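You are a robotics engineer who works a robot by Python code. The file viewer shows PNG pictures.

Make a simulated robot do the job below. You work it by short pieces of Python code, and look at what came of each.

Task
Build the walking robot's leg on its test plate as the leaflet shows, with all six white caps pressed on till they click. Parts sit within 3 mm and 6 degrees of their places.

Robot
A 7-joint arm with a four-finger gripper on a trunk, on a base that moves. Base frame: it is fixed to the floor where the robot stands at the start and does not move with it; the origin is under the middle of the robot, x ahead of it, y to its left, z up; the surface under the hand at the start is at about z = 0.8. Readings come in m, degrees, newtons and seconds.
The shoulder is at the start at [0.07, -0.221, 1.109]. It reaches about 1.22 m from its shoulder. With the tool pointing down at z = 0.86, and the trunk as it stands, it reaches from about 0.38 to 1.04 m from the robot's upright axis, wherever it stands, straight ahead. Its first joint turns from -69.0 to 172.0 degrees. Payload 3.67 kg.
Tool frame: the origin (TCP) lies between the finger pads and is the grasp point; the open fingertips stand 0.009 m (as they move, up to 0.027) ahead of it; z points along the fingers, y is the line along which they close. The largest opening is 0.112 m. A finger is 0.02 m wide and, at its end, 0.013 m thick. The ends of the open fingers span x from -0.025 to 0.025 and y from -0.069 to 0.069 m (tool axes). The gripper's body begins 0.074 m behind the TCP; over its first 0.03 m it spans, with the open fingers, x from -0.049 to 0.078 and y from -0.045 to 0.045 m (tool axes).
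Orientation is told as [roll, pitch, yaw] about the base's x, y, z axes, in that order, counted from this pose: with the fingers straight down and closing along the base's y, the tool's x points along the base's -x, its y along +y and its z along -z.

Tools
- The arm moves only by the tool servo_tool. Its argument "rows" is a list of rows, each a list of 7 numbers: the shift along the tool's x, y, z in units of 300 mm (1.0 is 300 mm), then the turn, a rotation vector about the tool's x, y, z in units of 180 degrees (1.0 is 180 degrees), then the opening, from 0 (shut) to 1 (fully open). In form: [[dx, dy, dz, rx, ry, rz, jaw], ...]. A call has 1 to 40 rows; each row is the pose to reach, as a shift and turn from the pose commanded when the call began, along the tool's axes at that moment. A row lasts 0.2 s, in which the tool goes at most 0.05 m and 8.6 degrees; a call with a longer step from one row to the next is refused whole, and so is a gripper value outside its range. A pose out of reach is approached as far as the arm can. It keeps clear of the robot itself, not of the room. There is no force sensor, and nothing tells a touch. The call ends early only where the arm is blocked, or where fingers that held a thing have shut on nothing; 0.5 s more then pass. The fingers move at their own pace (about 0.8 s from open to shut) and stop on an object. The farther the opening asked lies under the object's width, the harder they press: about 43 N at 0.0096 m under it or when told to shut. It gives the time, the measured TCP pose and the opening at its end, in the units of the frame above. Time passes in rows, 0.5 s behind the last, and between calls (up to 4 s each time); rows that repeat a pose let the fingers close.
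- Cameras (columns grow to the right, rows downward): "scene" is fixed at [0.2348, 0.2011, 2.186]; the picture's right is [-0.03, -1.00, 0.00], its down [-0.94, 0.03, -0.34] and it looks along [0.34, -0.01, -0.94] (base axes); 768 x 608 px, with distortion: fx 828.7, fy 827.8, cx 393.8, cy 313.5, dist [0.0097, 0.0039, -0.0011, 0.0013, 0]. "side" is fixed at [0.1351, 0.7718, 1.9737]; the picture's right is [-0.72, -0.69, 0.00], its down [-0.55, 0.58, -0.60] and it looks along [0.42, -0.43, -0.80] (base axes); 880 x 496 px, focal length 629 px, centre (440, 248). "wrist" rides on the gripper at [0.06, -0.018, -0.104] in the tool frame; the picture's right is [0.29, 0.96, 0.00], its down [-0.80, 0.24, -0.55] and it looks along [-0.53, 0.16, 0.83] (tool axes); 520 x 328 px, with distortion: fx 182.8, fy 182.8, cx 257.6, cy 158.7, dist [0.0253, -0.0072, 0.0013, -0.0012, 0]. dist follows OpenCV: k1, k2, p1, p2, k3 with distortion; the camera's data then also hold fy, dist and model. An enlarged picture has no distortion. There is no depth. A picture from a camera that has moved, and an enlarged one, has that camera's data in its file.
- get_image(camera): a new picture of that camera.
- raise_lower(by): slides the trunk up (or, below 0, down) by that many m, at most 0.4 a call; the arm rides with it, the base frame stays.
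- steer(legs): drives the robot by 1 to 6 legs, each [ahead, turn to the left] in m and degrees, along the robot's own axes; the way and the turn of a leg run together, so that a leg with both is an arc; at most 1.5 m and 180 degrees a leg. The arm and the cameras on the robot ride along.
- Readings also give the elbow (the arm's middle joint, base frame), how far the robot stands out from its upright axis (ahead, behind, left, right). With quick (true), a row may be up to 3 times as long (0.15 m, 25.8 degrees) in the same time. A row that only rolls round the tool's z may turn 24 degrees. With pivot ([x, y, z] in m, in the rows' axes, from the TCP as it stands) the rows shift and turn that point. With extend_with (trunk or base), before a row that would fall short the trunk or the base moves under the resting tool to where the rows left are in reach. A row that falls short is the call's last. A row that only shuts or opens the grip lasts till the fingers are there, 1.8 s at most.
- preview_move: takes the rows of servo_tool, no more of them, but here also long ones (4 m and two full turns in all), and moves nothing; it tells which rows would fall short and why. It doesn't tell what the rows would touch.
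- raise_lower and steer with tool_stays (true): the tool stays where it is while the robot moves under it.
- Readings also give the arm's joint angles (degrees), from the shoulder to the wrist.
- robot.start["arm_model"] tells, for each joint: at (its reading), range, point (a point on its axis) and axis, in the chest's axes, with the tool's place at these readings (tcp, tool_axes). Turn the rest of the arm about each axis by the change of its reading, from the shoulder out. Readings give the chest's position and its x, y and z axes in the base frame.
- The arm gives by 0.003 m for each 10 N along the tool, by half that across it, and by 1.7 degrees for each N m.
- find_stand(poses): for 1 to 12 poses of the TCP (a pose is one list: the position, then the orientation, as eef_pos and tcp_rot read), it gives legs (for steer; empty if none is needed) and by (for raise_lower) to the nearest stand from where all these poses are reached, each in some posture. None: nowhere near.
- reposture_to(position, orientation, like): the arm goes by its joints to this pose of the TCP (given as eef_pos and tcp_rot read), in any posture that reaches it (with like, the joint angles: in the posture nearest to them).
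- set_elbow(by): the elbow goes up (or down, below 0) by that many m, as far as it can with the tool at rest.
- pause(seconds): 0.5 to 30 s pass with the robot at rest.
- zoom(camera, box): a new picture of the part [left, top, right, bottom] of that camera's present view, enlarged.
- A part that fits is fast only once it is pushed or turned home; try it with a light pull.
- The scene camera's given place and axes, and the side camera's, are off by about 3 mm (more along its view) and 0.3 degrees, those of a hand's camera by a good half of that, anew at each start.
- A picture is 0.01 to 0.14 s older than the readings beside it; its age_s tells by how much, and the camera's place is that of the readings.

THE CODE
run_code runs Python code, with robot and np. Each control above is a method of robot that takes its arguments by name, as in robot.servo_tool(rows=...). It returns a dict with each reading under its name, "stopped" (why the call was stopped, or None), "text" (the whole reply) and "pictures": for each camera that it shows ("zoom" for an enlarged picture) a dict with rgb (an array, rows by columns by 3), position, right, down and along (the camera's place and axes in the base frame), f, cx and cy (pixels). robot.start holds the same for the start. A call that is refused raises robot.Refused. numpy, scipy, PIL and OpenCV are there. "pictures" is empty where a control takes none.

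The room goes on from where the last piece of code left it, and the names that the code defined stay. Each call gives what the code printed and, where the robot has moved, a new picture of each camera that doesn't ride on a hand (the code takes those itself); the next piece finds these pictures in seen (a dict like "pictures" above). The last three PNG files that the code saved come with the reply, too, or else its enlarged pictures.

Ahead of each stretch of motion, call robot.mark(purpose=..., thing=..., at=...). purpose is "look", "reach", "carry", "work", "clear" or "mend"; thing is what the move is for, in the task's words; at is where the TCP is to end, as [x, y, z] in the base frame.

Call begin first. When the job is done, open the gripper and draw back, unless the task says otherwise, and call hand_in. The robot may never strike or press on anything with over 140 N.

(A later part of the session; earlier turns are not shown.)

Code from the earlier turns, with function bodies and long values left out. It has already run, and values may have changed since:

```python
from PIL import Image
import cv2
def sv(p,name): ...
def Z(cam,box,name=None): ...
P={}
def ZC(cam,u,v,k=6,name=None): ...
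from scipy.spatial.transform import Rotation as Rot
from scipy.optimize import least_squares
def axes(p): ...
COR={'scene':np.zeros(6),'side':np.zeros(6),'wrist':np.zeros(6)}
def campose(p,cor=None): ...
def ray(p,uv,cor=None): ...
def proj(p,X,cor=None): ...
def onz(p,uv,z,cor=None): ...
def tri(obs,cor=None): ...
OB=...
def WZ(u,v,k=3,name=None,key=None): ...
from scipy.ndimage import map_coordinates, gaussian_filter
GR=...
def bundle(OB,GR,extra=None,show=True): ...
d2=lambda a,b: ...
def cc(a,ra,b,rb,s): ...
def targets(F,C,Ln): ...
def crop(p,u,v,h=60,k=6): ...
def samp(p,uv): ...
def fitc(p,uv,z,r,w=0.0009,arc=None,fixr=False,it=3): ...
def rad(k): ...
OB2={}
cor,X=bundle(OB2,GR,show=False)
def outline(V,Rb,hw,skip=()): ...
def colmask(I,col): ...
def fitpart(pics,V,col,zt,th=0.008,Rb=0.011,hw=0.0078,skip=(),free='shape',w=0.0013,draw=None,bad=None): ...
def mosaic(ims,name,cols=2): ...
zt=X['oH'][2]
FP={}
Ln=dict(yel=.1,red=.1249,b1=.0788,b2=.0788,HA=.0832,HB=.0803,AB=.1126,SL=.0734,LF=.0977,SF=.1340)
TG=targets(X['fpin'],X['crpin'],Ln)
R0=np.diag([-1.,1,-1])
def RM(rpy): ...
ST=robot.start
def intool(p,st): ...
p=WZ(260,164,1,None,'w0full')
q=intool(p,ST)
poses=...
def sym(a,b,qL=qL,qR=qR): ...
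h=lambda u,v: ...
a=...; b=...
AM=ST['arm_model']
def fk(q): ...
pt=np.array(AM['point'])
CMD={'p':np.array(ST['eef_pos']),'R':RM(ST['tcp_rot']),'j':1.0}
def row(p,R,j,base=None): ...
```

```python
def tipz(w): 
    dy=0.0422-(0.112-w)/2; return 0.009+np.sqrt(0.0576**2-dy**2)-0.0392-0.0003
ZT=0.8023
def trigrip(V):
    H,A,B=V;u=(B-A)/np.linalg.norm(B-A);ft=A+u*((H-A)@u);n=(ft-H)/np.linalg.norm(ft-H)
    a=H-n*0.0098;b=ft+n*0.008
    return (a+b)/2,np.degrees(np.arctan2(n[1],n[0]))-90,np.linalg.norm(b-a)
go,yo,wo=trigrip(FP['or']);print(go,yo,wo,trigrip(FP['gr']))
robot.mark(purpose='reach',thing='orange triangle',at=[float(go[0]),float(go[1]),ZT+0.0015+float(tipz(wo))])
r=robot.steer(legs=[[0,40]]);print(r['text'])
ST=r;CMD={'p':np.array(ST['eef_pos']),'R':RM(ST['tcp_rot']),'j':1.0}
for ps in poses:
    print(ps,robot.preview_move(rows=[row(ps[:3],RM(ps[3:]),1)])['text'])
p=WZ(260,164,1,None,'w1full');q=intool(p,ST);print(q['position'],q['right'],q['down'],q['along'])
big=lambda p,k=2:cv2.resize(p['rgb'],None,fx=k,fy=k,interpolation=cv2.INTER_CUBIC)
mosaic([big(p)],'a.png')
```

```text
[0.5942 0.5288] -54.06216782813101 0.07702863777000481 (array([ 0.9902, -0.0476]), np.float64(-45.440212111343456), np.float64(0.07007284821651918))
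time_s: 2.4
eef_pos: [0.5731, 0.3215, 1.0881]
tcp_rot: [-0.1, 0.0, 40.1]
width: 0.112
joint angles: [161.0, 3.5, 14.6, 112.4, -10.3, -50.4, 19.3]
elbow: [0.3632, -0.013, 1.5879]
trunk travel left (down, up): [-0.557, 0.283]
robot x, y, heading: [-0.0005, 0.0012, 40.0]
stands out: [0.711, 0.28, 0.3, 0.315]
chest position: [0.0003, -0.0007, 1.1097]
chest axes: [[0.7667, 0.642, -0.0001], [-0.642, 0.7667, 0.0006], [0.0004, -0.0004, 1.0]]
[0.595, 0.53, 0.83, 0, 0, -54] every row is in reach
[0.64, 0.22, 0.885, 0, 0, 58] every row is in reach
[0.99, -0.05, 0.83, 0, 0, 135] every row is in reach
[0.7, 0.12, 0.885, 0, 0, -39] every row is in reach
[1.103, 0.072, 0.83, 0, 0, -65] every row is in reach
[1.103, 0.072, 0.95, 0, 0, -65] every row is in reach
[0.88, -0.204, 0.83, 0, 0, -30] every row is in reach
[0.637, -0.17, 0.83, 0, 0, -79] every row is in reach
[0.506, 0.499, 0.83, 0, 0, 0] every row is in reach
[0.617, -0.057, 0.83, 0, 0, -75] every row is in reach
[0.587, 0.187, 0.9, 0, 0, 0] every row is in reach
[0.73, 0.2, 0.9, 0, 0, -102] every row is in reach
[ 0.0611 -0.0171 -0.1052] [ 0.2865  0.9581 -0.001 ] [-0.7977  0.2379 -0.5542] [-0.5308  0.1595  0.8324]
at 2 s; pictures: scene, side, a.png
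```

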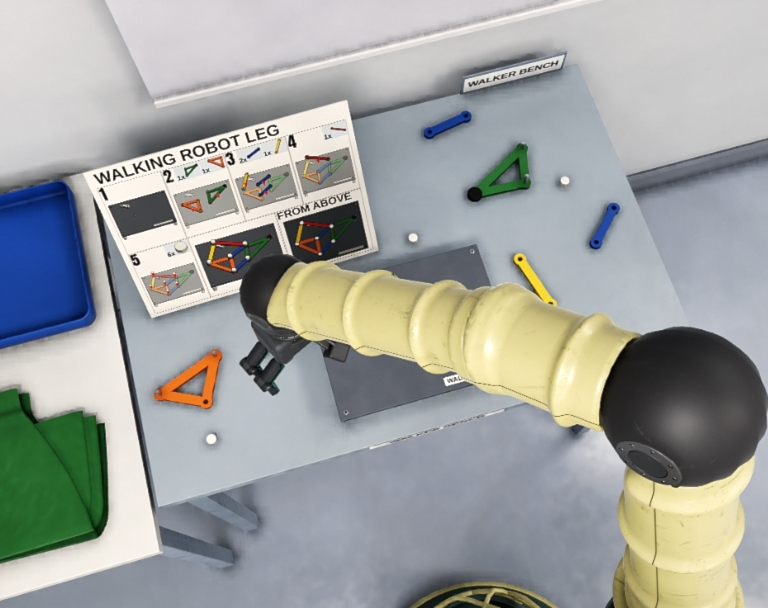

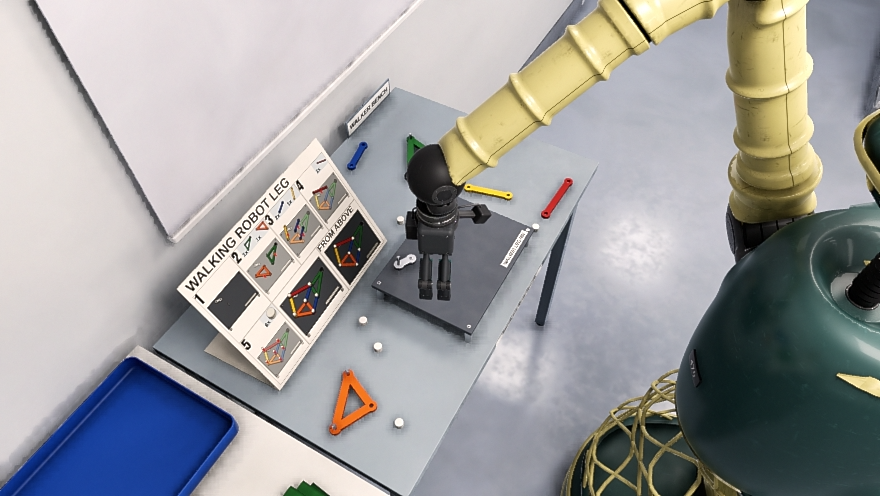

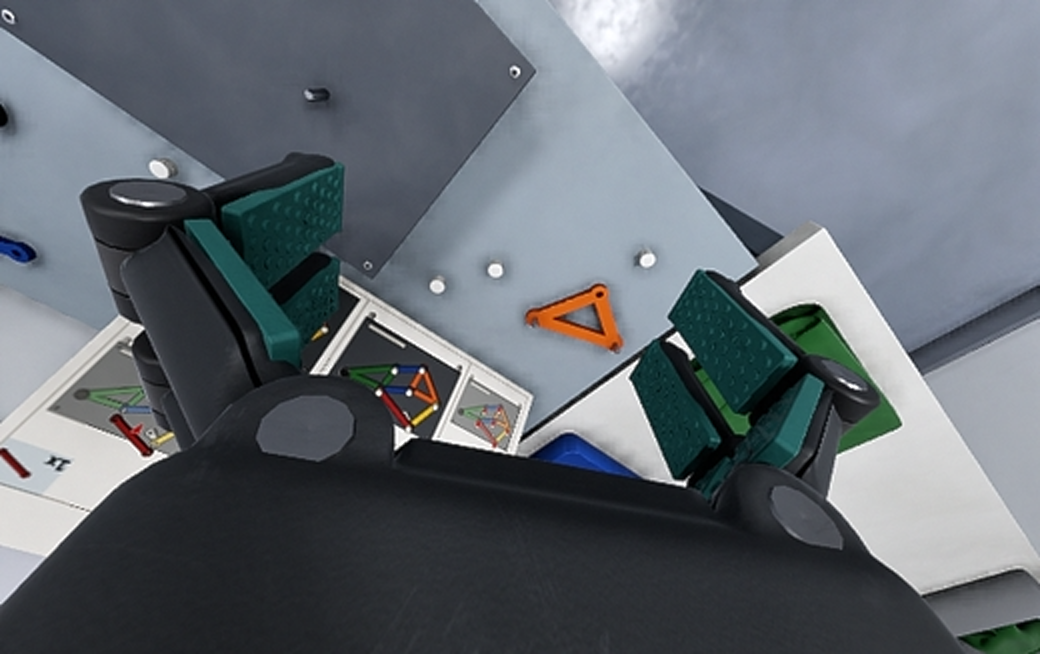

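```python
OB=OB2
LIVE={'sTL','sTR','sBR','sBL','crpin','fpin','oH','y1','y2','b2a','b2b','b1a','b1b','r1','r2'}
LOG=[]
NS=[1]
def wz_at(Xp,k,key=None):
    full=P['wfull'];uv=proj(full,Xp);xn=(uv-[full['cx'],full['cy']])/full['f'];r2=xn@xn;d=1+0.0253*r2-0.0072*r2*r2
    return WZ(257.6+182.8*xn[0]*d,158.7+182.8*xn[1]*d,k,None,key)
def findc(p,Xp,r,srch=0.004):
    # coarse search for the ring, then fine fit
    th=np.linspace(0,2*np.pi,32,endpoint=False);D=np.stack([np.cos(th),np.sin(th),0*th],-1)
    g=np.arange(-srch,srch+1e-9,0.0003);C=np.array([[a,b,0] for a in g for b in g])+Xp
    dl=samp(p,proj(p,C[:,None]+D*(r-0.0006)))-samp(p,proj(p,C[:,None]+D*(r+0.0006)))
    sc=np.sqrt(np.linalg.norm(dl,axis=2)).mean(1)+np.sqrt(np.linalg.norm(dl.mean(1),axis=1))
    return fitc(p,proj(p,C[sc.argmax()]),Xp[2],r,w=0.0009)
def station(name='b.png',skip=()):
    n=NS[0];NS[0]+=1;full=WZ(260,164,1,None,'wfull');P[f'w{n}full']=full;ims=[];got={}
    for k in sorted(LIVE):
        if k in skip: continue
        o,A=campose(full);q=(X[k]-o)@A;uv=proj(full,X[k]);v=(o-X[k]);dist=np.linalg.norm(v)
        if q[2]<0.02 or not(8<uv[0]<512 and 6<uv[1]<250) or v[2]/dist<0.45: continue
        key=f'w{n}_{k}';p=wz_at(X[k],float(np.clip(q[2]*22,3,6)),key)
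        uv,rr,e,ok=findc(p,X[k],rad(k));good=abs(rr-rad(k))<0.00025 and e<0.09 and ok>0.7
        d=(onz(p,uv,X[k][2])-X[k])[:2]*1000
        im=p['rgb'].copy();th=np.linspace(0,6.28,16)
        for a in proj(p,onz(p,uv,X[k][2])+rr*np.c_[np.cos(th),np.sin(th),0*th]): 
            if 0<=a[0]<519 and 0<=a[1]<326: im[int(round(a[1])),int(round(a[0]))]=(0,255,0) if good else (255,0,255)
        c=crop({'rgb':im},uv[0],uv[1],40,3);cv2.putText(c,k,(2,14),0,.5,(255,255,0));ims.append(c)
        if good: got[k]=(key,tuple(uv));print(' ',k,np.round(d,2),round(rr*1000,2),round(e,3),round(ok,2))
    if ims and name: mosaic(ims,name,5)
    return got
def addobs(got,drop=()):
    for k,o in got.items():
        if k not in drop: OB.setdefault(k,[]).append(o)
got=station()
```

```text
b1a [ 3.34 -1.32] 4.32 0.048 0.96
  fpin [ 0.64 -0.83] 2.42 0.01 1.0
  oH [ 0.87 -0.7 ] 4.38 0.025 1.0
  sBL [ 0.75 -0.76] 3.72 0.036 1.0
  sTL [ 1.03 -0.56] 3.85 0.042 1.0
at 2 s; pictures: b.png
```

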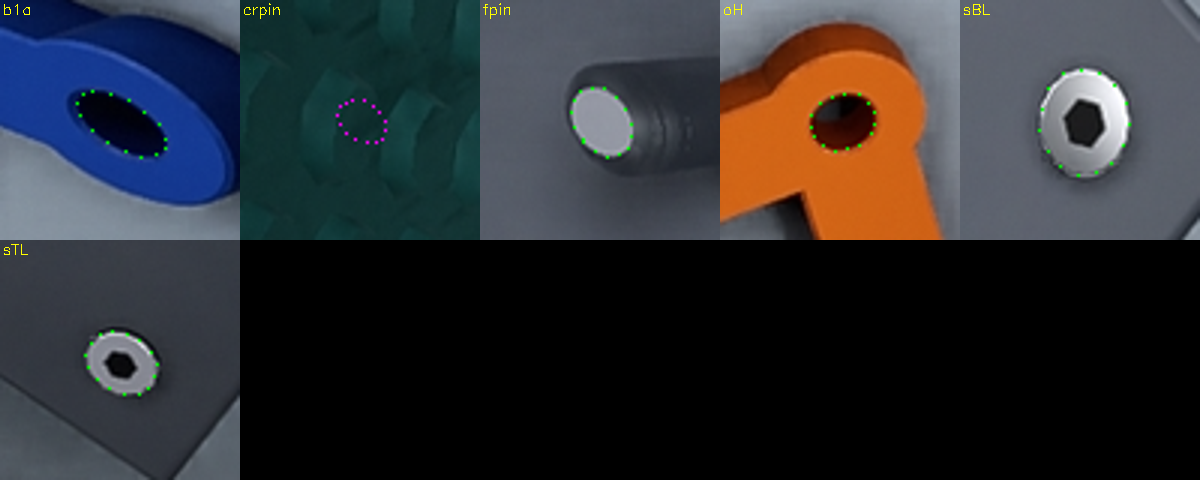

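```python
addobs(got)
CMD={'p':np.array([0.5722,0.3220,1.0888]),'R':RM([0,0,40.0]),'j':1.0,'yaw':40.0}
TILT=np.zeros(2)
def RY(yaw): return RM([0,0,yaw])@Rot.from_rotvec(np.radians([TILT[0],TILT[1],0])).as_matrix()
def fkw(st):
    t,R,_=fk(st['joint angles']);A=np.array(st['chest axes']).T
    return A@t+np.array(st['chest position']),Rot.from_matrix(A@R@R0).as_euler('xyz',degrees=True)
def run(seq,check=True,**kw):
    global ST
    rows=[[float(v) for v in row(p,RY(y),w/0.112)] for p,y,w in seq]
    if check:
        t=robot.preview_move(rows=rows)['text']
        if 'every row is in reach' not in t: raise Exception(t)
    r=robot.servo_tool(rows=rows,**kw);ST=r
    p,y,w=seq[-1];CMD.update(p=np.array(p,float),R=RY(y),j=w/0.112,yaw=y)
    LOG.append((dict(CMD),{k:v for k,v in r.items() if k!='pictures'}))
    f=fkw(r)
    print('t',r['time_s'],'rows',len(rows),'cmd',CMD['p'],round(y,2),'err mm',np.round((np.array(r['eef_pos'])-CMD['p'])*1000,1),'rot',r['tcp_rot'],'w',r['width'],'STOPPED '+str(r['stopped']) if r['stopped'] else '')
    print('   fk',np.round((f[0]-CMD['p'])*1000,1),np.round(f[1],2),'q',r['joint angles'],'chest',r['chest position'])
    if r['stopped']: print(r['text'])
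    return r
def trap(t,a=0.2):
    t=np.clip(t,0,1);v=1/(1-a)
    return np.where(t<a,v*t*t/(2*a),np.where(t>1-a,1-v*(1-t)**2/(2*a),v*(t-a/2)))
def ss(t): t=np.clip(t,0,1);return t*t*(3-2*t)
def arc(p1,y1,w1=None,top=None,up=0,down=0,nup=4,ndown=4,start=None,nmin=4):
    # up/down: rows of purely vertical travel at either end
    p0,y0,w0=start or (CMD['p'],CMD['yaw'],CMD['j']*0.112);p0=np.array(p0,float);p1=np.array(p1,float);w1=w0 if w1 is None else w1
    for N in range(max(nmin,up+down+2),41):
        i=np.arange(0,N+1);t=(i-up)/(N-up-down)
        xy=p0[:2]+(p1-p0)[:2]*trap(t,0.35)[:,None];yaw=y0+(y1-y0)*trap(t,min(0.3,1.5/(N-up-down)))
        if top is None: z=p0[2]+(p1[2]-p0[2])*trap(i/N,0.35)
        else:
            if N<nup+ndown: continue
            z=p0[2]+(top-p0[2])*ss(i/nup)+(p1[2]-top)*ss((i-(N-ndown))/ndown)
        pp=np.c_[xy,z]
        if np.linalg.norm(np.diff(pp,axis=0),axis=1).max()<0.048 and abs(np.diff(yaw)).max()<8.4: break
    else: raise Exception('too long')
    w=w0+(w1-w0)*ss(t*1.3)
    return [(pp[k],float(yaw[k]),float(w[k])) for k in range(1,N+1)]
def line(p1,n,y1=None,w=None,start=None):
    p0,y0,w0=start or (CMD['p'],CMD['yaw'],CMD['j']*0.112);y1=y0 if y1 is None else y1
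    return [(np.array(p0)+(np.array(p1)-p0)*float(trap(k/n,0.25)),y0+(y1-y0)*float(trap(k/n,0.25)),w0 if w is None else w) for k in range(1,n+1)]
run(arc([go[0],go[1],0.862],yo,0.094,down=1))
got=station();p=P['wfull'];q=intool(p,ST);print(q['position'],q['right'],q['down'],q['along'])
mosaic([big(p)],'a.png')
def FZ(cam,Xp,k=6,key=None):
    uv=proj(P['c0' if cam=='scene' else 's0'],np.array(Xp));p=ZC(cam,uv[0],uv[1],k);p['cam']=cam
    if key:P[key]=p
    return p
mosaic([FZ('scene',CMD['p'],5),FZ('side',CMD['p'],5)],'c.png')
```

```text
t 5.4 rows 14 cmd [0.5942 0.5288 0.862 ] -54.06 err mm [1.7 1.6 0.5] rot [0.2, 0.0, -54.0] w 0.0944 
   fk [1.2 2.  0.9] [  0.3   -0.   -54.01] q [131.7, -13.3, 13.5, 88.7, -2.4, -41.4, 114.5] chest [0.0013, 0.0001, 1.1098]
  oH [-0.12 -2.08] 4.43 0.052 1.0
[ 0.0603 -0.0196 -0.105 ] [0.2881 0.9576 0.0002] [-0.7969  0.2398 -0.5544] [-0.5308  0.1595  0.8323]
at 5 s; pictures: scene, side, b.png, a.png, c.png
```

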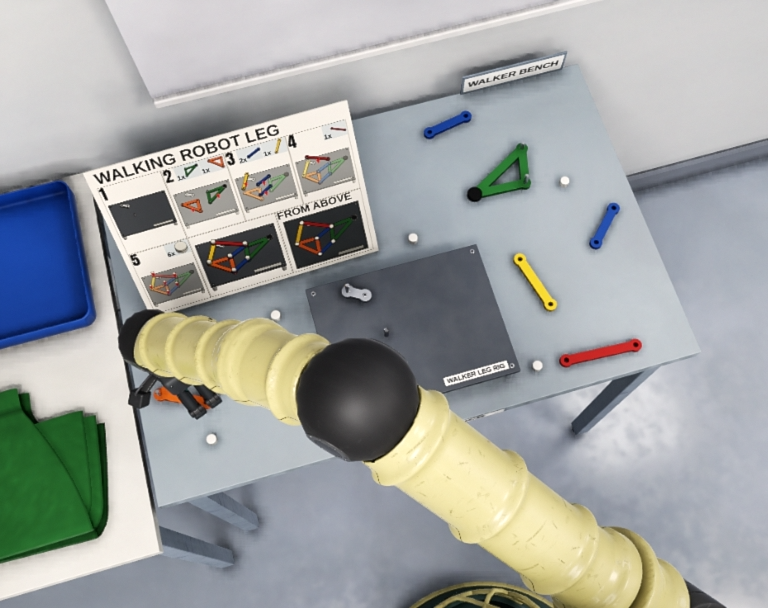

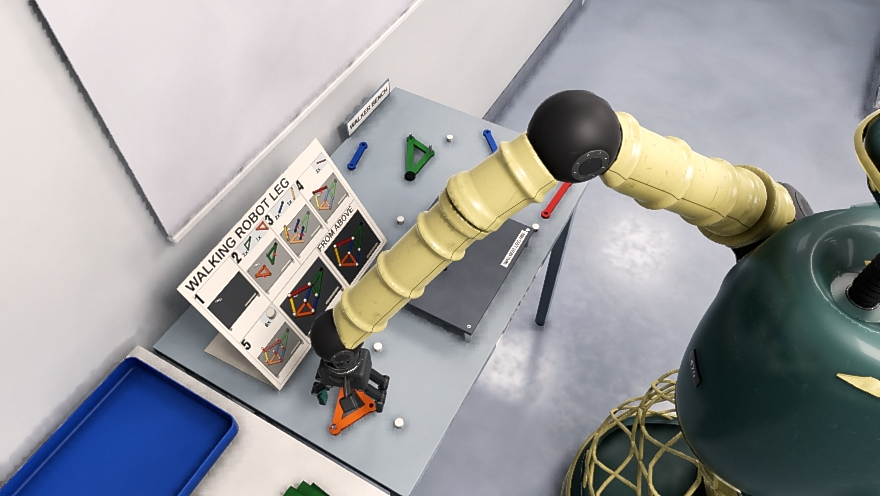

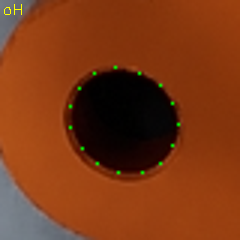

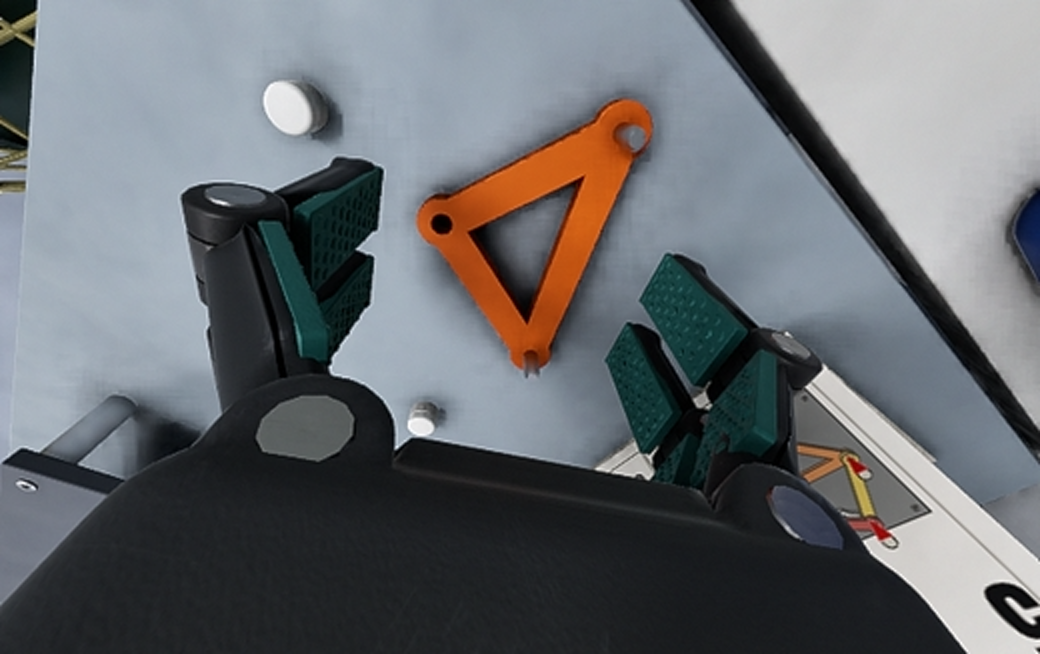

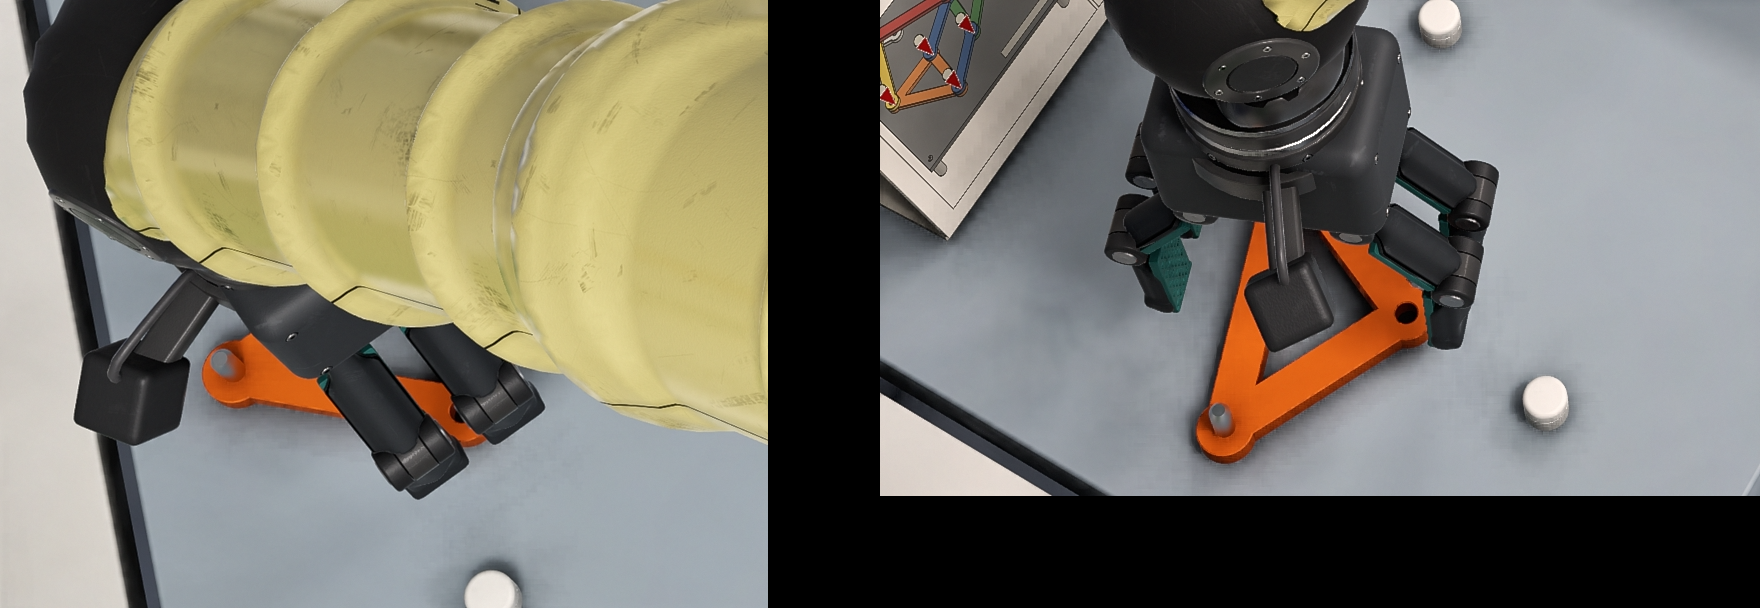

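```python
a=WZ(180,112,3,None,'w2L');b=WZ(335,165,3,None,'w2R');c=WZ(270,120,2,None,'w2o')
s=FZ('side',CMD['p'],6,'s2')
mosaic([big(a),big(b)],'a.png',1);mosaic([big(s)],'b.png')
ST2=ST
```

```text
at 5 s; pictures: a.png, b.png
```

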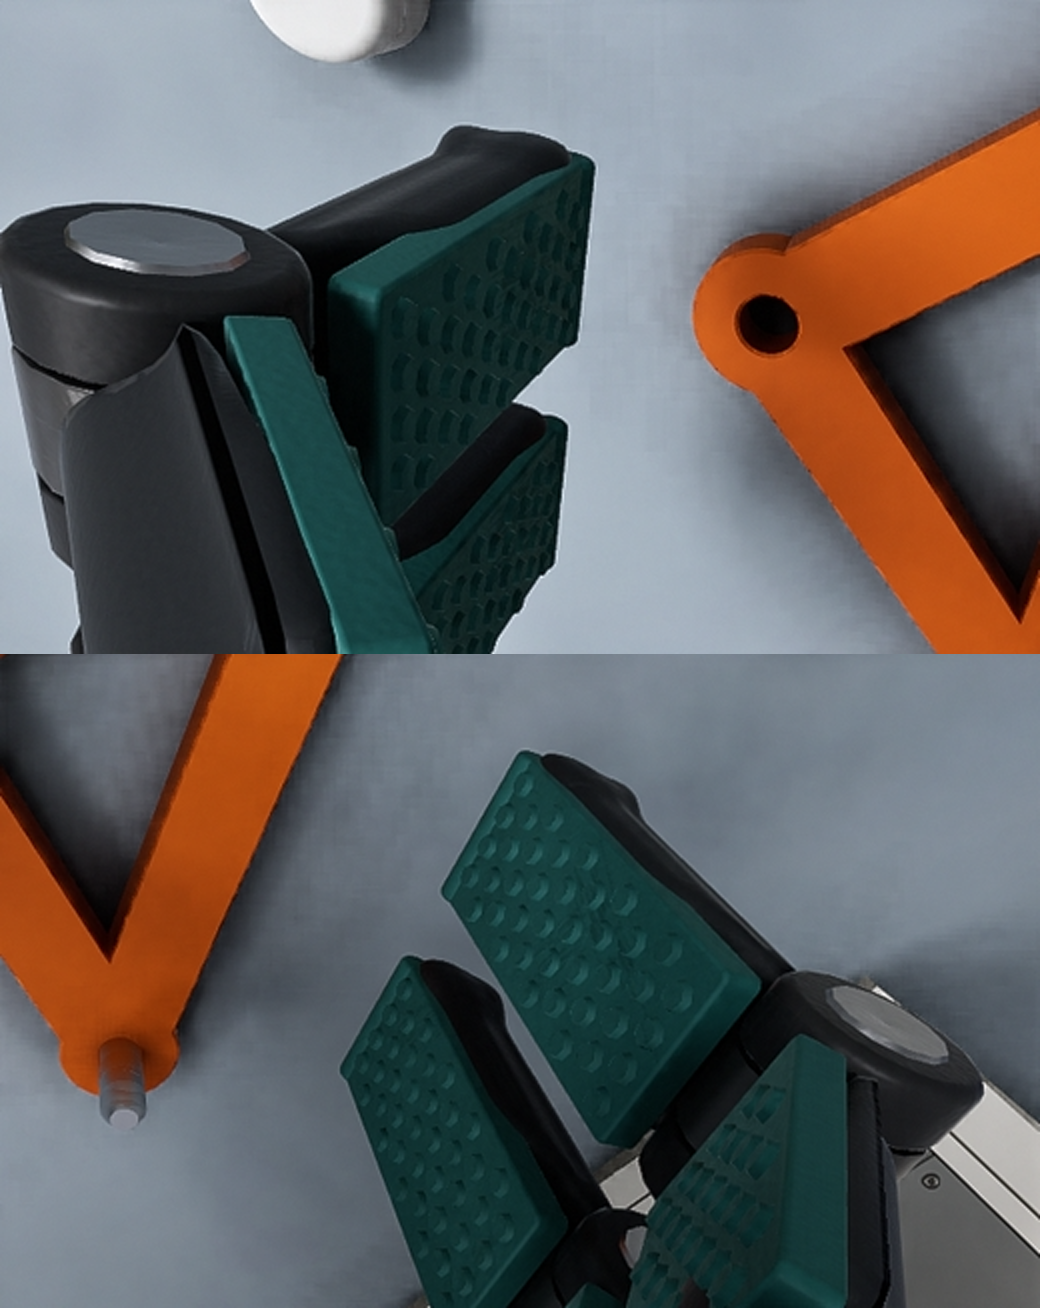

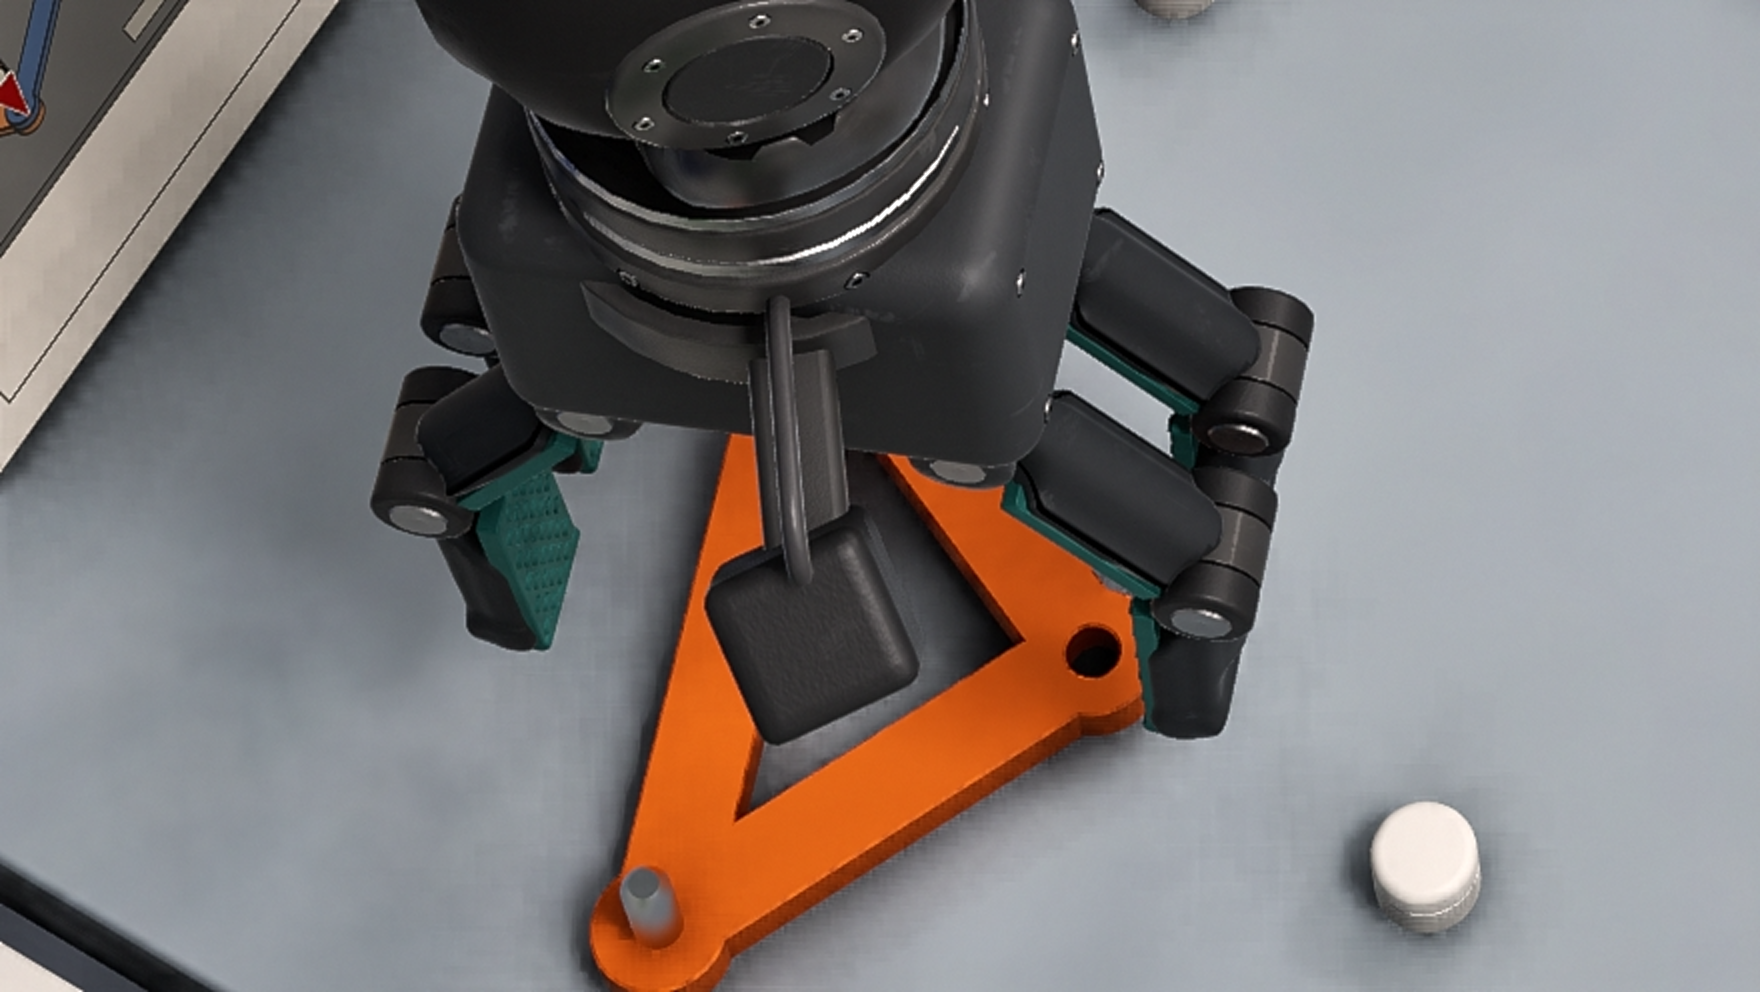

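```python
COR['none']=np.zeros(6)
zz=0.862+0.034
h2=lambda u,v:(u/2-.25,v/2-.25)
dd=[onz(P['s2'],h2(*uv),zz) for uv in[(417,520),(1199,623),(465,339),(1238,436)]];print(dd,d2(dd[0],dd[1]),d2(dd[2],dd[3]),d2(dd[0],dd[2]),d2(dd[1],dd[3]))
pp=[onz(P['s2'],h2(*uv),0.862+0.08) for uv in[(583,421),(958,471)]];print(d2(*pp))
qs=[intool(P['w0full'],robot.start),intool(P['w1full'],dict(tcp_rot=[-0.1,0,40.1],eef_pos=[0.5731,0.3215,1.0881])),intool(P['w2L'],ST2)]
Anom=axes({k:np.mean([q[k] for q in qs],0) for k in('right','down','along')});pnom=np.array([0.0602,-0.018,-0.1044])
def wpic(p,o,A): return dict(rgb=p['rgb'],f=p['f'],cx=p['cx'],cy=p['cy'],position=np.array(o),A=A,cam='none')
FO=[]
for n,a,b in[('prox',(609,560),(603,1218)),('dist',(296,88),(680,927)),('t1',(685,36),(389,720)),('t2',(681,168),(327,818)),('t3',(677,223),(300,860)),('t4',(673,324),(250,937))]:
    FO+=[(0,n,-1,'w0L',h(*a)),(0,n,1,'w0R',h(*b))]
for n,a,b in[('dist',(155,236),(888,1021)),('t1',(595,160),(523,750)),('t2',(577,343),(441,891)),('t3',(568,421),(408,956)),('t4',(555,564),(340,1071))]:
    FO+=[(1,n,-1,'w2L',h(*a)),(1,n,1,'w2R',h(*b))]
def ff(x,det=False):
    o=x[:3];A=Anom@Rot.from_rotvec(x[3:6]).as_matrix();xd,yp,zp,yd,zd0,zd1,dl,bv,zt1,xp=x[6:];r=[]
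    for s,n,sg,pk,uv in FO:
        w=[0.112,0.0944][s]
        Q={'prox':(xp,yp,zp),'dist':(xd,yd+w/2,[zd0,zd1][s])}.get(n) or ({'t1':.025-bv,'t2':.005+bv,'t3':-.005-bv,'t4':-.025+bv}[n],w/2+dl,[0.0087,zt1][s])
        r+=list((proj(wpic(P[pk],o,A),np.array(Q)*[1,sg,1])-uv)/0.8)
    r+=[(2*yd+.0944-d2(dd[0],dd[1]))/0.0003,(zt1-zd1-0.0087+zd0)/0.0002]+list(x[3:6]/np.radians(0.2))
    return np.array(r)
s=least_squares(ff,np.r_[pnom,0,0,0,.026,.029,-.08,.015,-.04,-.033,0,0,.016,.026],x_scale=1e-3)
print(s.x[:3]*1000,np.degrees(s.x[3:6]),s.x[6:]*1000,np.std(s.fun));print(np.sqrt(np.diag(np.linalg.inv(s.jac.T@s.jac)))*1000)
TC={'o':s.x[:3].copy(),'A':Anom@Rot.from_rotvec(s.x[3:6]).as_matrix()};FG=s.x[6:].copy()
print('as cor',Anom.T@(TC['o']-pnom)*1000,COR['wrist'][:3]*1000,np.degrees(COR['wrist'][3:]))
def toolpose(st,p):
    Rc=axes(p)@Anom.T;tc=np.array(p['position'])-Rc@pnom;f=fkw(st)
    R=Rot.from_matrix([RM(st['tcp_rot']),Rc,RM(f[1])]).mean().as_matrix()
    return np.mean([st['eef_pos'],tc,f[0]],0),R
def inw(p,t,R): return wpic(p,t+R@TC['o'],R@TC['A'])
t,R=toolpose(ST,P['w2o']);print(t,Rot.from_matrix(R@R0).as_euler('xyz',degrees=True))
(Vv,z,*_),e,nk=fitpart([inw(P['w2o'],t,R)],FP['or'],'o',zt,Rb=.01095,hw=.008,free='posez',w=0.004,draw='a.png');print((Vv-FP['or'])*1000,z,e,nk)
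print('in tool',(np.c_[Vv,[z]*3]-t)@R*1000)
```

```text
[array([0.6288, 0.5879, 0.896 ]), array([0.5303, 0.5169, 0.896 ]), array([0.6465, 0.5637, 0.896 ]), array([0.5482, 0.4921, 0.896 ])] 0.12134752307606704 0.12166849084172354 0.03005583618620903 0.030562417738064136
0.05636621251875005
[  58.5238  -17.2349 -100.6192] [-0.0002 -0.2029  0.0649] [ 26.3313  27.7686 -77.8164  13.5972 -38.997  -31.5107   0.3128  -0.0139  16.1954  26.9536] 0.587802400028287
[0.3575 0.2986 0.4536 2.9663 2.1623 0.8238 0.2245 0.3326 0.4908 0.1418 0.4056 0.4063 0.1721 0.068  0.1638 0.4674]
as cor [ 0.2466 -0.5719  4.1595] [-0.0807  0.5904  1.3821] [-0.001  -0.0004  0.1738]
[0.5953 0.5302 0.8628] [  0.219   -0.0282 -54.0043]
[[ 0.5671 -1.4933]
 [ 0.5803 -1.406 ]
 [ 0.4835 -1.4763]] 0.8078113585636578 0.06 [176]
in tool [[ -1.9436 -31.0681  54.904 ]
 [-60.3651  28.163   55.1592]
 [ 52.3324  28.1575  55.1036]]
at 5 s; pictures: a.png
```

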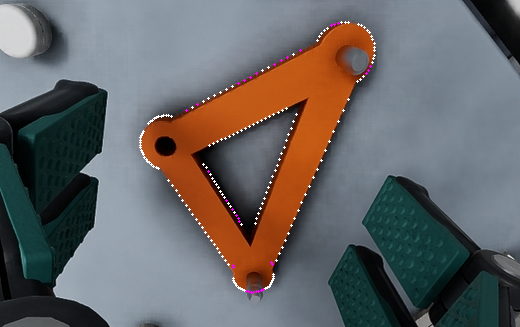

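```python
def tipz(w): return -0.0778+np.sqrt(0.057**2-(w/2-0.01417)**2)+0.0479
addobs(got)
pw=inw(P['w2o'],t,R)
for k,v,v0 in zip(['oAb','oBb'],Vv[1:],FP['or'][1:]):
    OB[k]=[('w2o',tuple(proj(pw,np.r_[v,z])))]+[(pk,tuple(proj(P[pk],np.r_[v0,zt]))) for pk in('c_or','s_or')];GR['bar'].append(k)
STN={tuple(np.round(P['w0full']['position'],5)):toolpose(robot.start,P['w0full']),
     tuple(np.round(P['w1full']['position'],5)):toolpose({'eef_pos':[0.5731,0.3215,1.0881],'tcp_rot':[-0.1,0,40.1],'joint angles':[161.0,3.5,14.6,112.4,-10.3,-50.4,19.3],'chest position':[0.0003,-0.0007,1.1097],'chest axes':[[0.7667,0.642,-0.0001],[-0.642,0.7667,0.0006],[0.0004,-0.0004,1.0]]},P['w1full']),
     tuple(np.round(P['w2o']['position'],5)):(t,R)}
pg=CMD['p']+R@np.array([-0.00194,-0.00235,0.0403])
seq=line(pg,4)+[(pg,yo,0.071)]
run(seq)
def look(u=262,v=135,k=2,key=None):
    p=WZ(u,v,k,None,key);t,R=toolpose(ST,p);STN[tuple(np.round(p['position'],5))]=(t,R)
    print('   pose err',np.round((t-CMD['p'])*1000,2),np.round(Rot.from_matrix(R@R0).as_euler('xyz',degrees=True),2))
    return p,t,R
p,t,R=look(280,130,1.5,'w3o')
(Vv3,z3,*_),e,nk=fitpart([inw(p,t,R)],Vv,'o',z,Rb=.01095,hw=.008,free='posez',w=0.003);print((Vv3-Vv)*1000,z3,e,nk)
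print('in tool',(np.c_[Vv3,[z3]*3]-t)@R*1000)
mosaic([big(p)],'a.png');mosaic([FZ('scene',CMD['p'],6),FZ('side',CMD['p'],6)],'c.png')
```

```text
t 7.3 rows 5 cmd [0.5935 0.526  0.8217] -54.06 err mm [0.6 0.8 1. ] rot [0.2, -0.1, -54.0] w 0.0768 
   fk [0.7 0.8 0.8] [  0.12  -0.06 -53.93] q [128.7, -14.0, 12.5, 88.8, -2.1, -38.5, 114.1] chest [0.0009, -0.0001, 1.1097]
   pose err [0.41 0.66 0.88] [  0.12  -0.06 -53.94]
[[-1.0676 -0.9881]
 [-1.0523 -0.8866]
 [-1.1647 -0.9684]] 0.8072538156117305 0.051 [172]
in tool [[  0.0246 -29.132   15.2562]
 [-58.3916  30.1047  15.4361]
 [ 54.3059  30.0889  15.3242]]
at 7 s; pictures: scene, side, a.png, c.png
```

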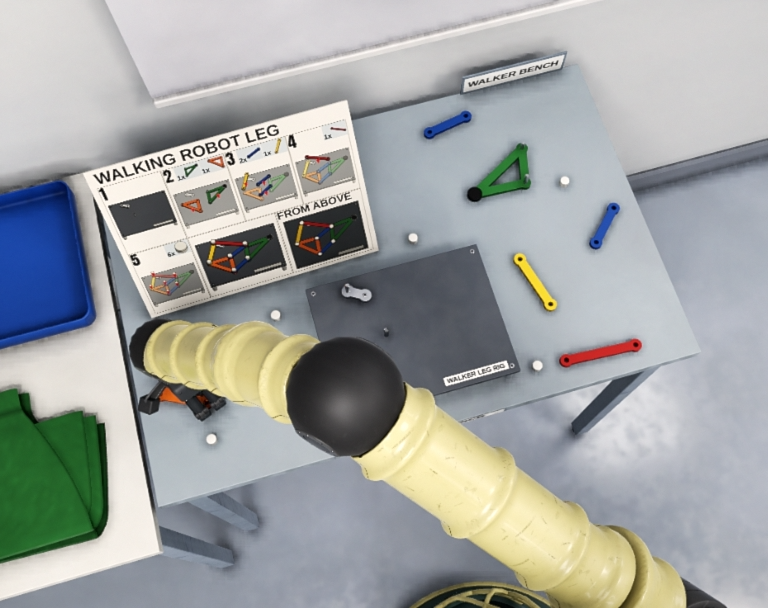

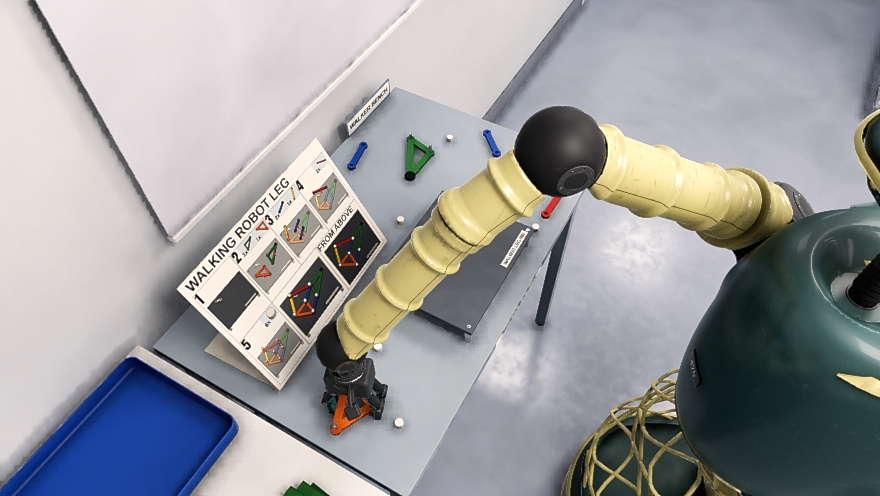

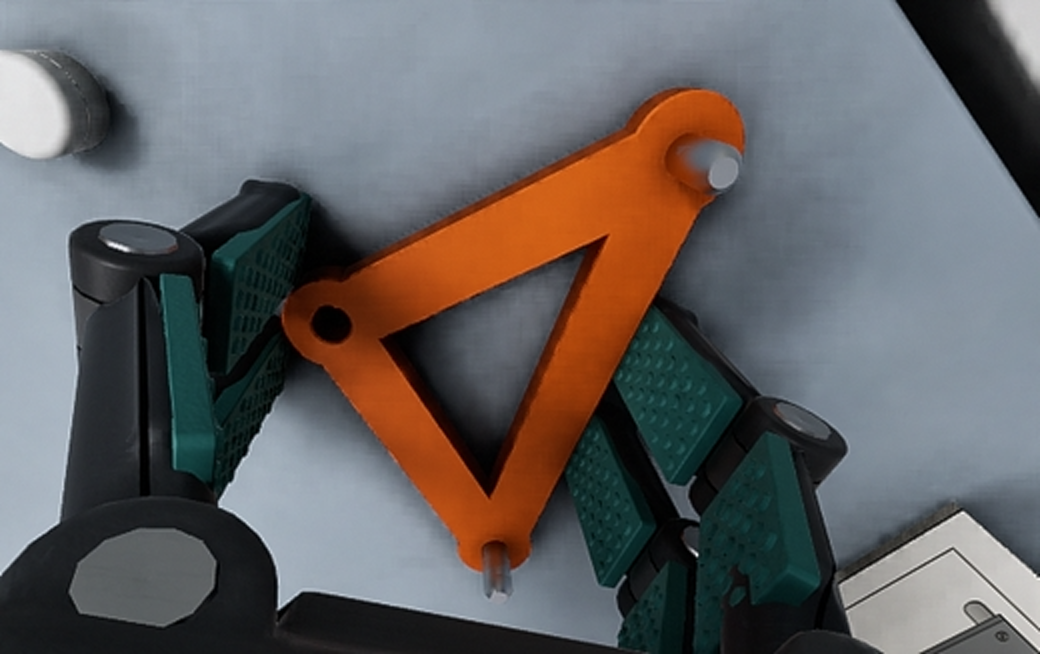

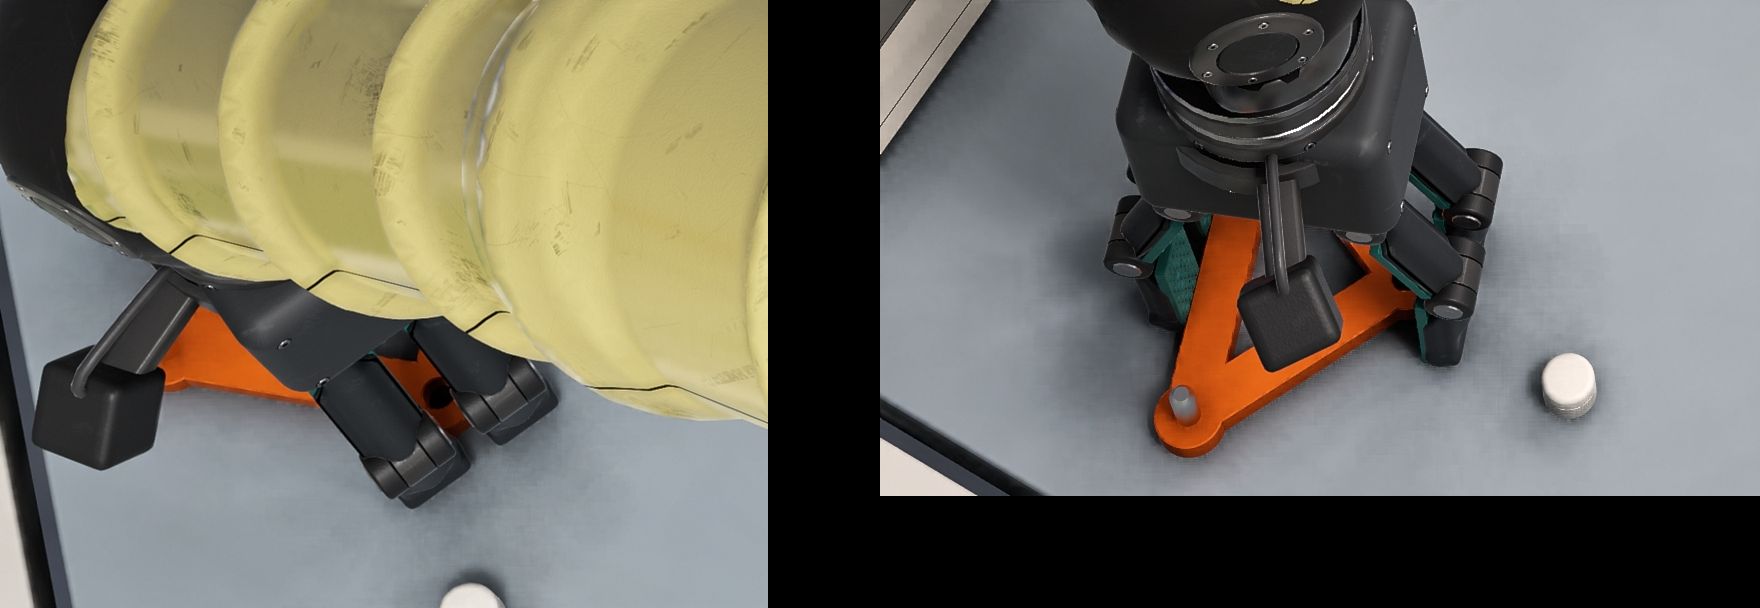

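```python
HELD=(np.c_[Vv3,[z3]*3]-t)@R
TC0={k:v.copy() for k,v in TC.items()}
skey=lambda p:tuple(np.round(p['position'],5))
def bundle(show=True):
    keys=list(OB);sts=[s for s in STN if any(P[pk]['cam']=='wrist' and skey(P[pk])==s for o in OB.values() for pk,_ in o)];ns=len(sts)
    x0=np.concatenate([COR['scene'],COR['side'],np.zeros(6+6*ns)]+[X[k] if k in X else tri(OB[k])[0] for k in keys])
    L=[(i,pk,uv) for i,k in enumerate(keys) for pk,uv in OB[k]]
    ci=np.array([{'scene':0,'side':1}[P[pk]['cam']] if P[pk]['cam']!='wrist' else 2+sts.index(skey(P[pk])) for _,pk,_ in L]);pi=np.array([l[0] for l in L])
    F=np.array([P[pk]['f'] for _,pk,_ in L]);UV=np.array([[(uv[0]-P[pk]['cx']),(uv[1]-P[pk]['cy'])] for _,pk,uv in L])/F[:,None]
    gi=[[keys.index(k) for k in l if k in keys] for l in GR.values()]
    def cams(x):
        cor={'scene':x[:6],'side':x[6:12]};o=TC0['o']+x[12:15];A=TC0['A']@Rot.from_rotvec(x[15:18]).as_matrix();C=[campose(P['c0'],cor),campose(P['s0'],cor)];T=[]
        for s,d in zip(sts,x[18:18+6*ns].reshape(-1,6)):
            t,R=STN[s];t=t+d[:3];R=Rot.from_rotvec(d[3:]).as_matrix()@R;C.append((t+R@o,R@A));T.append((t,R))
        return C,o,A,T
    def f(x,det=False):
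        C=cams(x)[0];O=np.array([c[0] for c in C])[ci];A=np.array([c[1] for c in C])[ci];Xs=x[18+6*ns:].reshape(-1,3)
        q=np.einsum('ni,nij->nj',Xs[pi]-O,A);e=q[:,:2]/q[:,2:]-UV
        if det: return np.linalg.norm(e,axis=1)*q[:,2]*1000
        r=[(e/np.hypot(0.35/F,0.00007/q[:,2])[:,None]).ravel()]+[(Xs[g,2]-Xs[g,2].mean())/0.0001 for g in gi]
        sg=np.r_[.002,.002,.005,[np.radians(.25)]*3];r+=[x[:6]/sg,x[6:12]/sg,x[12:15]/0.0004,x[15:18]/np.radians(0.12),(x[18:18+6*ns].reshape(-1,6)/np.r_[[.0005]*3,[np.radians(.07)]*3]).ravel()]
        return np.concatenate(r)
    s=least_squares(f,x0,x_scale=1e-3,loss='soft_l1',f_scale=2);x=s.x
    C,o,A,T=cams(x);COR['scene']=x[:6];COR['side']=x[6:12];TC.update(o=o,A=A)
    COR['wrist']=np.r_[Anom.T@(o-pnom),Rot.from_matrix(Anom.T@A).as_rotvec()]
    X.update(dict(zip(keys,x[18+6*ns:].reshape(-1,3))));X['cap4']=onz(P['c_cap4'],(163.2,228.8),X['cap1'][2])
    if show:
        print('TC',x[12:15]*1000,np.degrees(x[15:18]))
        for s_,d in list(zip(sts,x[18:18+6*ns].reshape(-1,6)))[-4:]: print('st',np.array(s_),np.round(d[:3]*1000,2),np.round(np.degrees(d[3:]),2))
        e=f(x,True);print('big res',[(keys[l[0]],l[1],round(float(v),2)) for l,v in zip(L,e) if v>0.3],'median',np.median(e))
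        for k in['fpin','crpin','sTL','oH','cap1','oA','gS','gL']: print(k,X[k])
    return dict(zip(sts,T))
TS=bundle();LIVE.discard('oH')
def fit2(Vt,Vw,wt=None):
    # tool xy and yaw that put tool-frame points Vt on world points Vw
    a=np.array(Vt)[:,:2]*[-1,1];b=np.array(Vw)[:,:2];wt=np.ones(len(a)) if wt is None else np.array(wt,float)
    ca=wt@a/wt.sum();cb=wt@b/wt.sum();a=a-ca;b=b-cb
    th=np.arctan2(wt@(a[:,0]*b[:,1]-a[:,1]*b[:,0]),wt@(a*b).sum(1));Rm=np.array([[np.cos(th),-np.sin(th)],[np.sin(th),np.cos(th)]])
    return cb-Rm@ca,float(np.degrees(th))
TG=targets(X['fpin'],X['crpin'],Ln)
xy,yw=fit2(HELD,[TG['F'],TG['A'],TG['B']],[100,1,1]);print(xy,yw)
print({n:round(d2(X[a],X[b])*1000,2) for n,(a,b) in dict(yel=('y1','y2'),red=('r1','r2'),b1=('b1a','b1b'),b2=('b2a','b2b'),HA=('oH','oAb'),HB=('oH','oBb'),AB=('oAb','oBb')).items()})
```

```text
TC [ 0.0053 -0.172  -0.0773] [0.0811 0.1933 0.1858]
st [ 0.5854 -0.1382  1.1933] [ 0.01 -0.08 -0.06] [0.01 0.02 0.05]
st [0.5373 0.2692 1.1933] [ 0.26 -0.07  0.14] [ 0.02  0.06 -0.03]
st [0.5443 0.5675 0.9674] [-0.08  0.15  0.04] [ 0.   -0.01 -0.02]
big res [('gS', 's_gr', 0.78)] median 0.0592010329660294
fpin [0.6667 0.2014 0.8797]
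crpin [0.7447 0.2646 0.8889]
sTL [0.7449 0.3245 0.8544]
oH [0.5715 0.5113 0.8079]
cap1 [0.5069 0.4985 0.8114]
oA [0.6539 0.4987 0.8257]
gS [ 1.0454 -0.0659  0.8256]
gL [ 0.9726 -0.0661  0.8337]
[0.6418 0.2165] 58.78609666581231
{'yel': np.float64(99.96), 'red': np.float64(124.82), 'b1': np.float64(78.79), 'b2': np.float64(78.82), 'HA': np.float64(83.19), 'HB': np.float64(80.29), 'AB': np.float64(112.62)}
at 7 s; pictures: none, as the robot has not moved
```

```python
ZT=0.8;zt=0.808;ZP=0.854
def mark(purpose,thing,at): robot.mark(purpose=purpose,thing=thing,at=[float(v) for v in at])
mark('carry','orange triangle',[*xy,ZP+0.0235])
run(arc([xy[0]-0.0003,xy[1]-0.0004,0.942],yw,top=0.96,up=1,down=1,nup=6,ndown=4))
got=station()
p,t,R=look(280,130,1.5,'w4o')
def toolview(p):
    # picture in a frame that rides with the tool, z up
    return inw(p,np.zeros(3),R0)
def heldfit(p,H,col,skip=(),w=0.002,draw=None):
    Hn=H@R0;(V_,z_,*_),e,nk=fitpart([toolview(q) for q in (p if isinstance(p,list) else [p])],Hn,col,Hn[:,2].mean(),Rb=.01095,hw=.008,free='posez',w=w,skip=skip,draw=draw)
    Hh=np.c_[V_,[z_]*len(V_)]@R0;print('   in tool',np.round(Hh*1000,2).tolist(),e,nk);return Hh
heldfit(P['w3o'],HELD,'o');HELD=heldfit(p,HELD,'o')
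mosaic([big(P['wfull'])],'a.png');mosaic([FZ('scene',CMD['p']-[0,0,.04],5),FZ('side',CMD['p']-[0,0,.04],6)],'c.png')
```

```text
t 11.2 rows 17 cmd [0.6415 0.2161 0.942 ] 58.79 err mm [ 0.1  0.3 -0.8] rot [0.1, 0.4, 58.5] w 0.0768 
   fk [0.9 0.3 0.2] [ 0.09  0.26 58.55] q [148.0, 28.9, 18.0, 119.9, -50.3, -46.0, 22.7] chest [0.0013, -0.0002, 1.1093]
  fpin [-0.6   0.36] 2.38 0.055 0.9
  sBL [-0.33  0.64] 3.75 0.066 1.0
  sTL [-0.28  0.79] 3.9 0.059 1.0
   pose err [ 0.32  0.22 -0.23] [ 0.09  0.28 58.52]
   in tool [[0.39, -28.83, 15.41], [-58.12, 30.32, 15.41], [54.58, 30.47, 15.41]] 0.057 [173]
   in tool [[0.44, -28.82, 15.4], [-58.15, 30.25, 15.4], [54.55, 30.56, 15.4]] 0.049 [186]
at 11 s; pictures: scene, side, b.png, a.png, c.png
```

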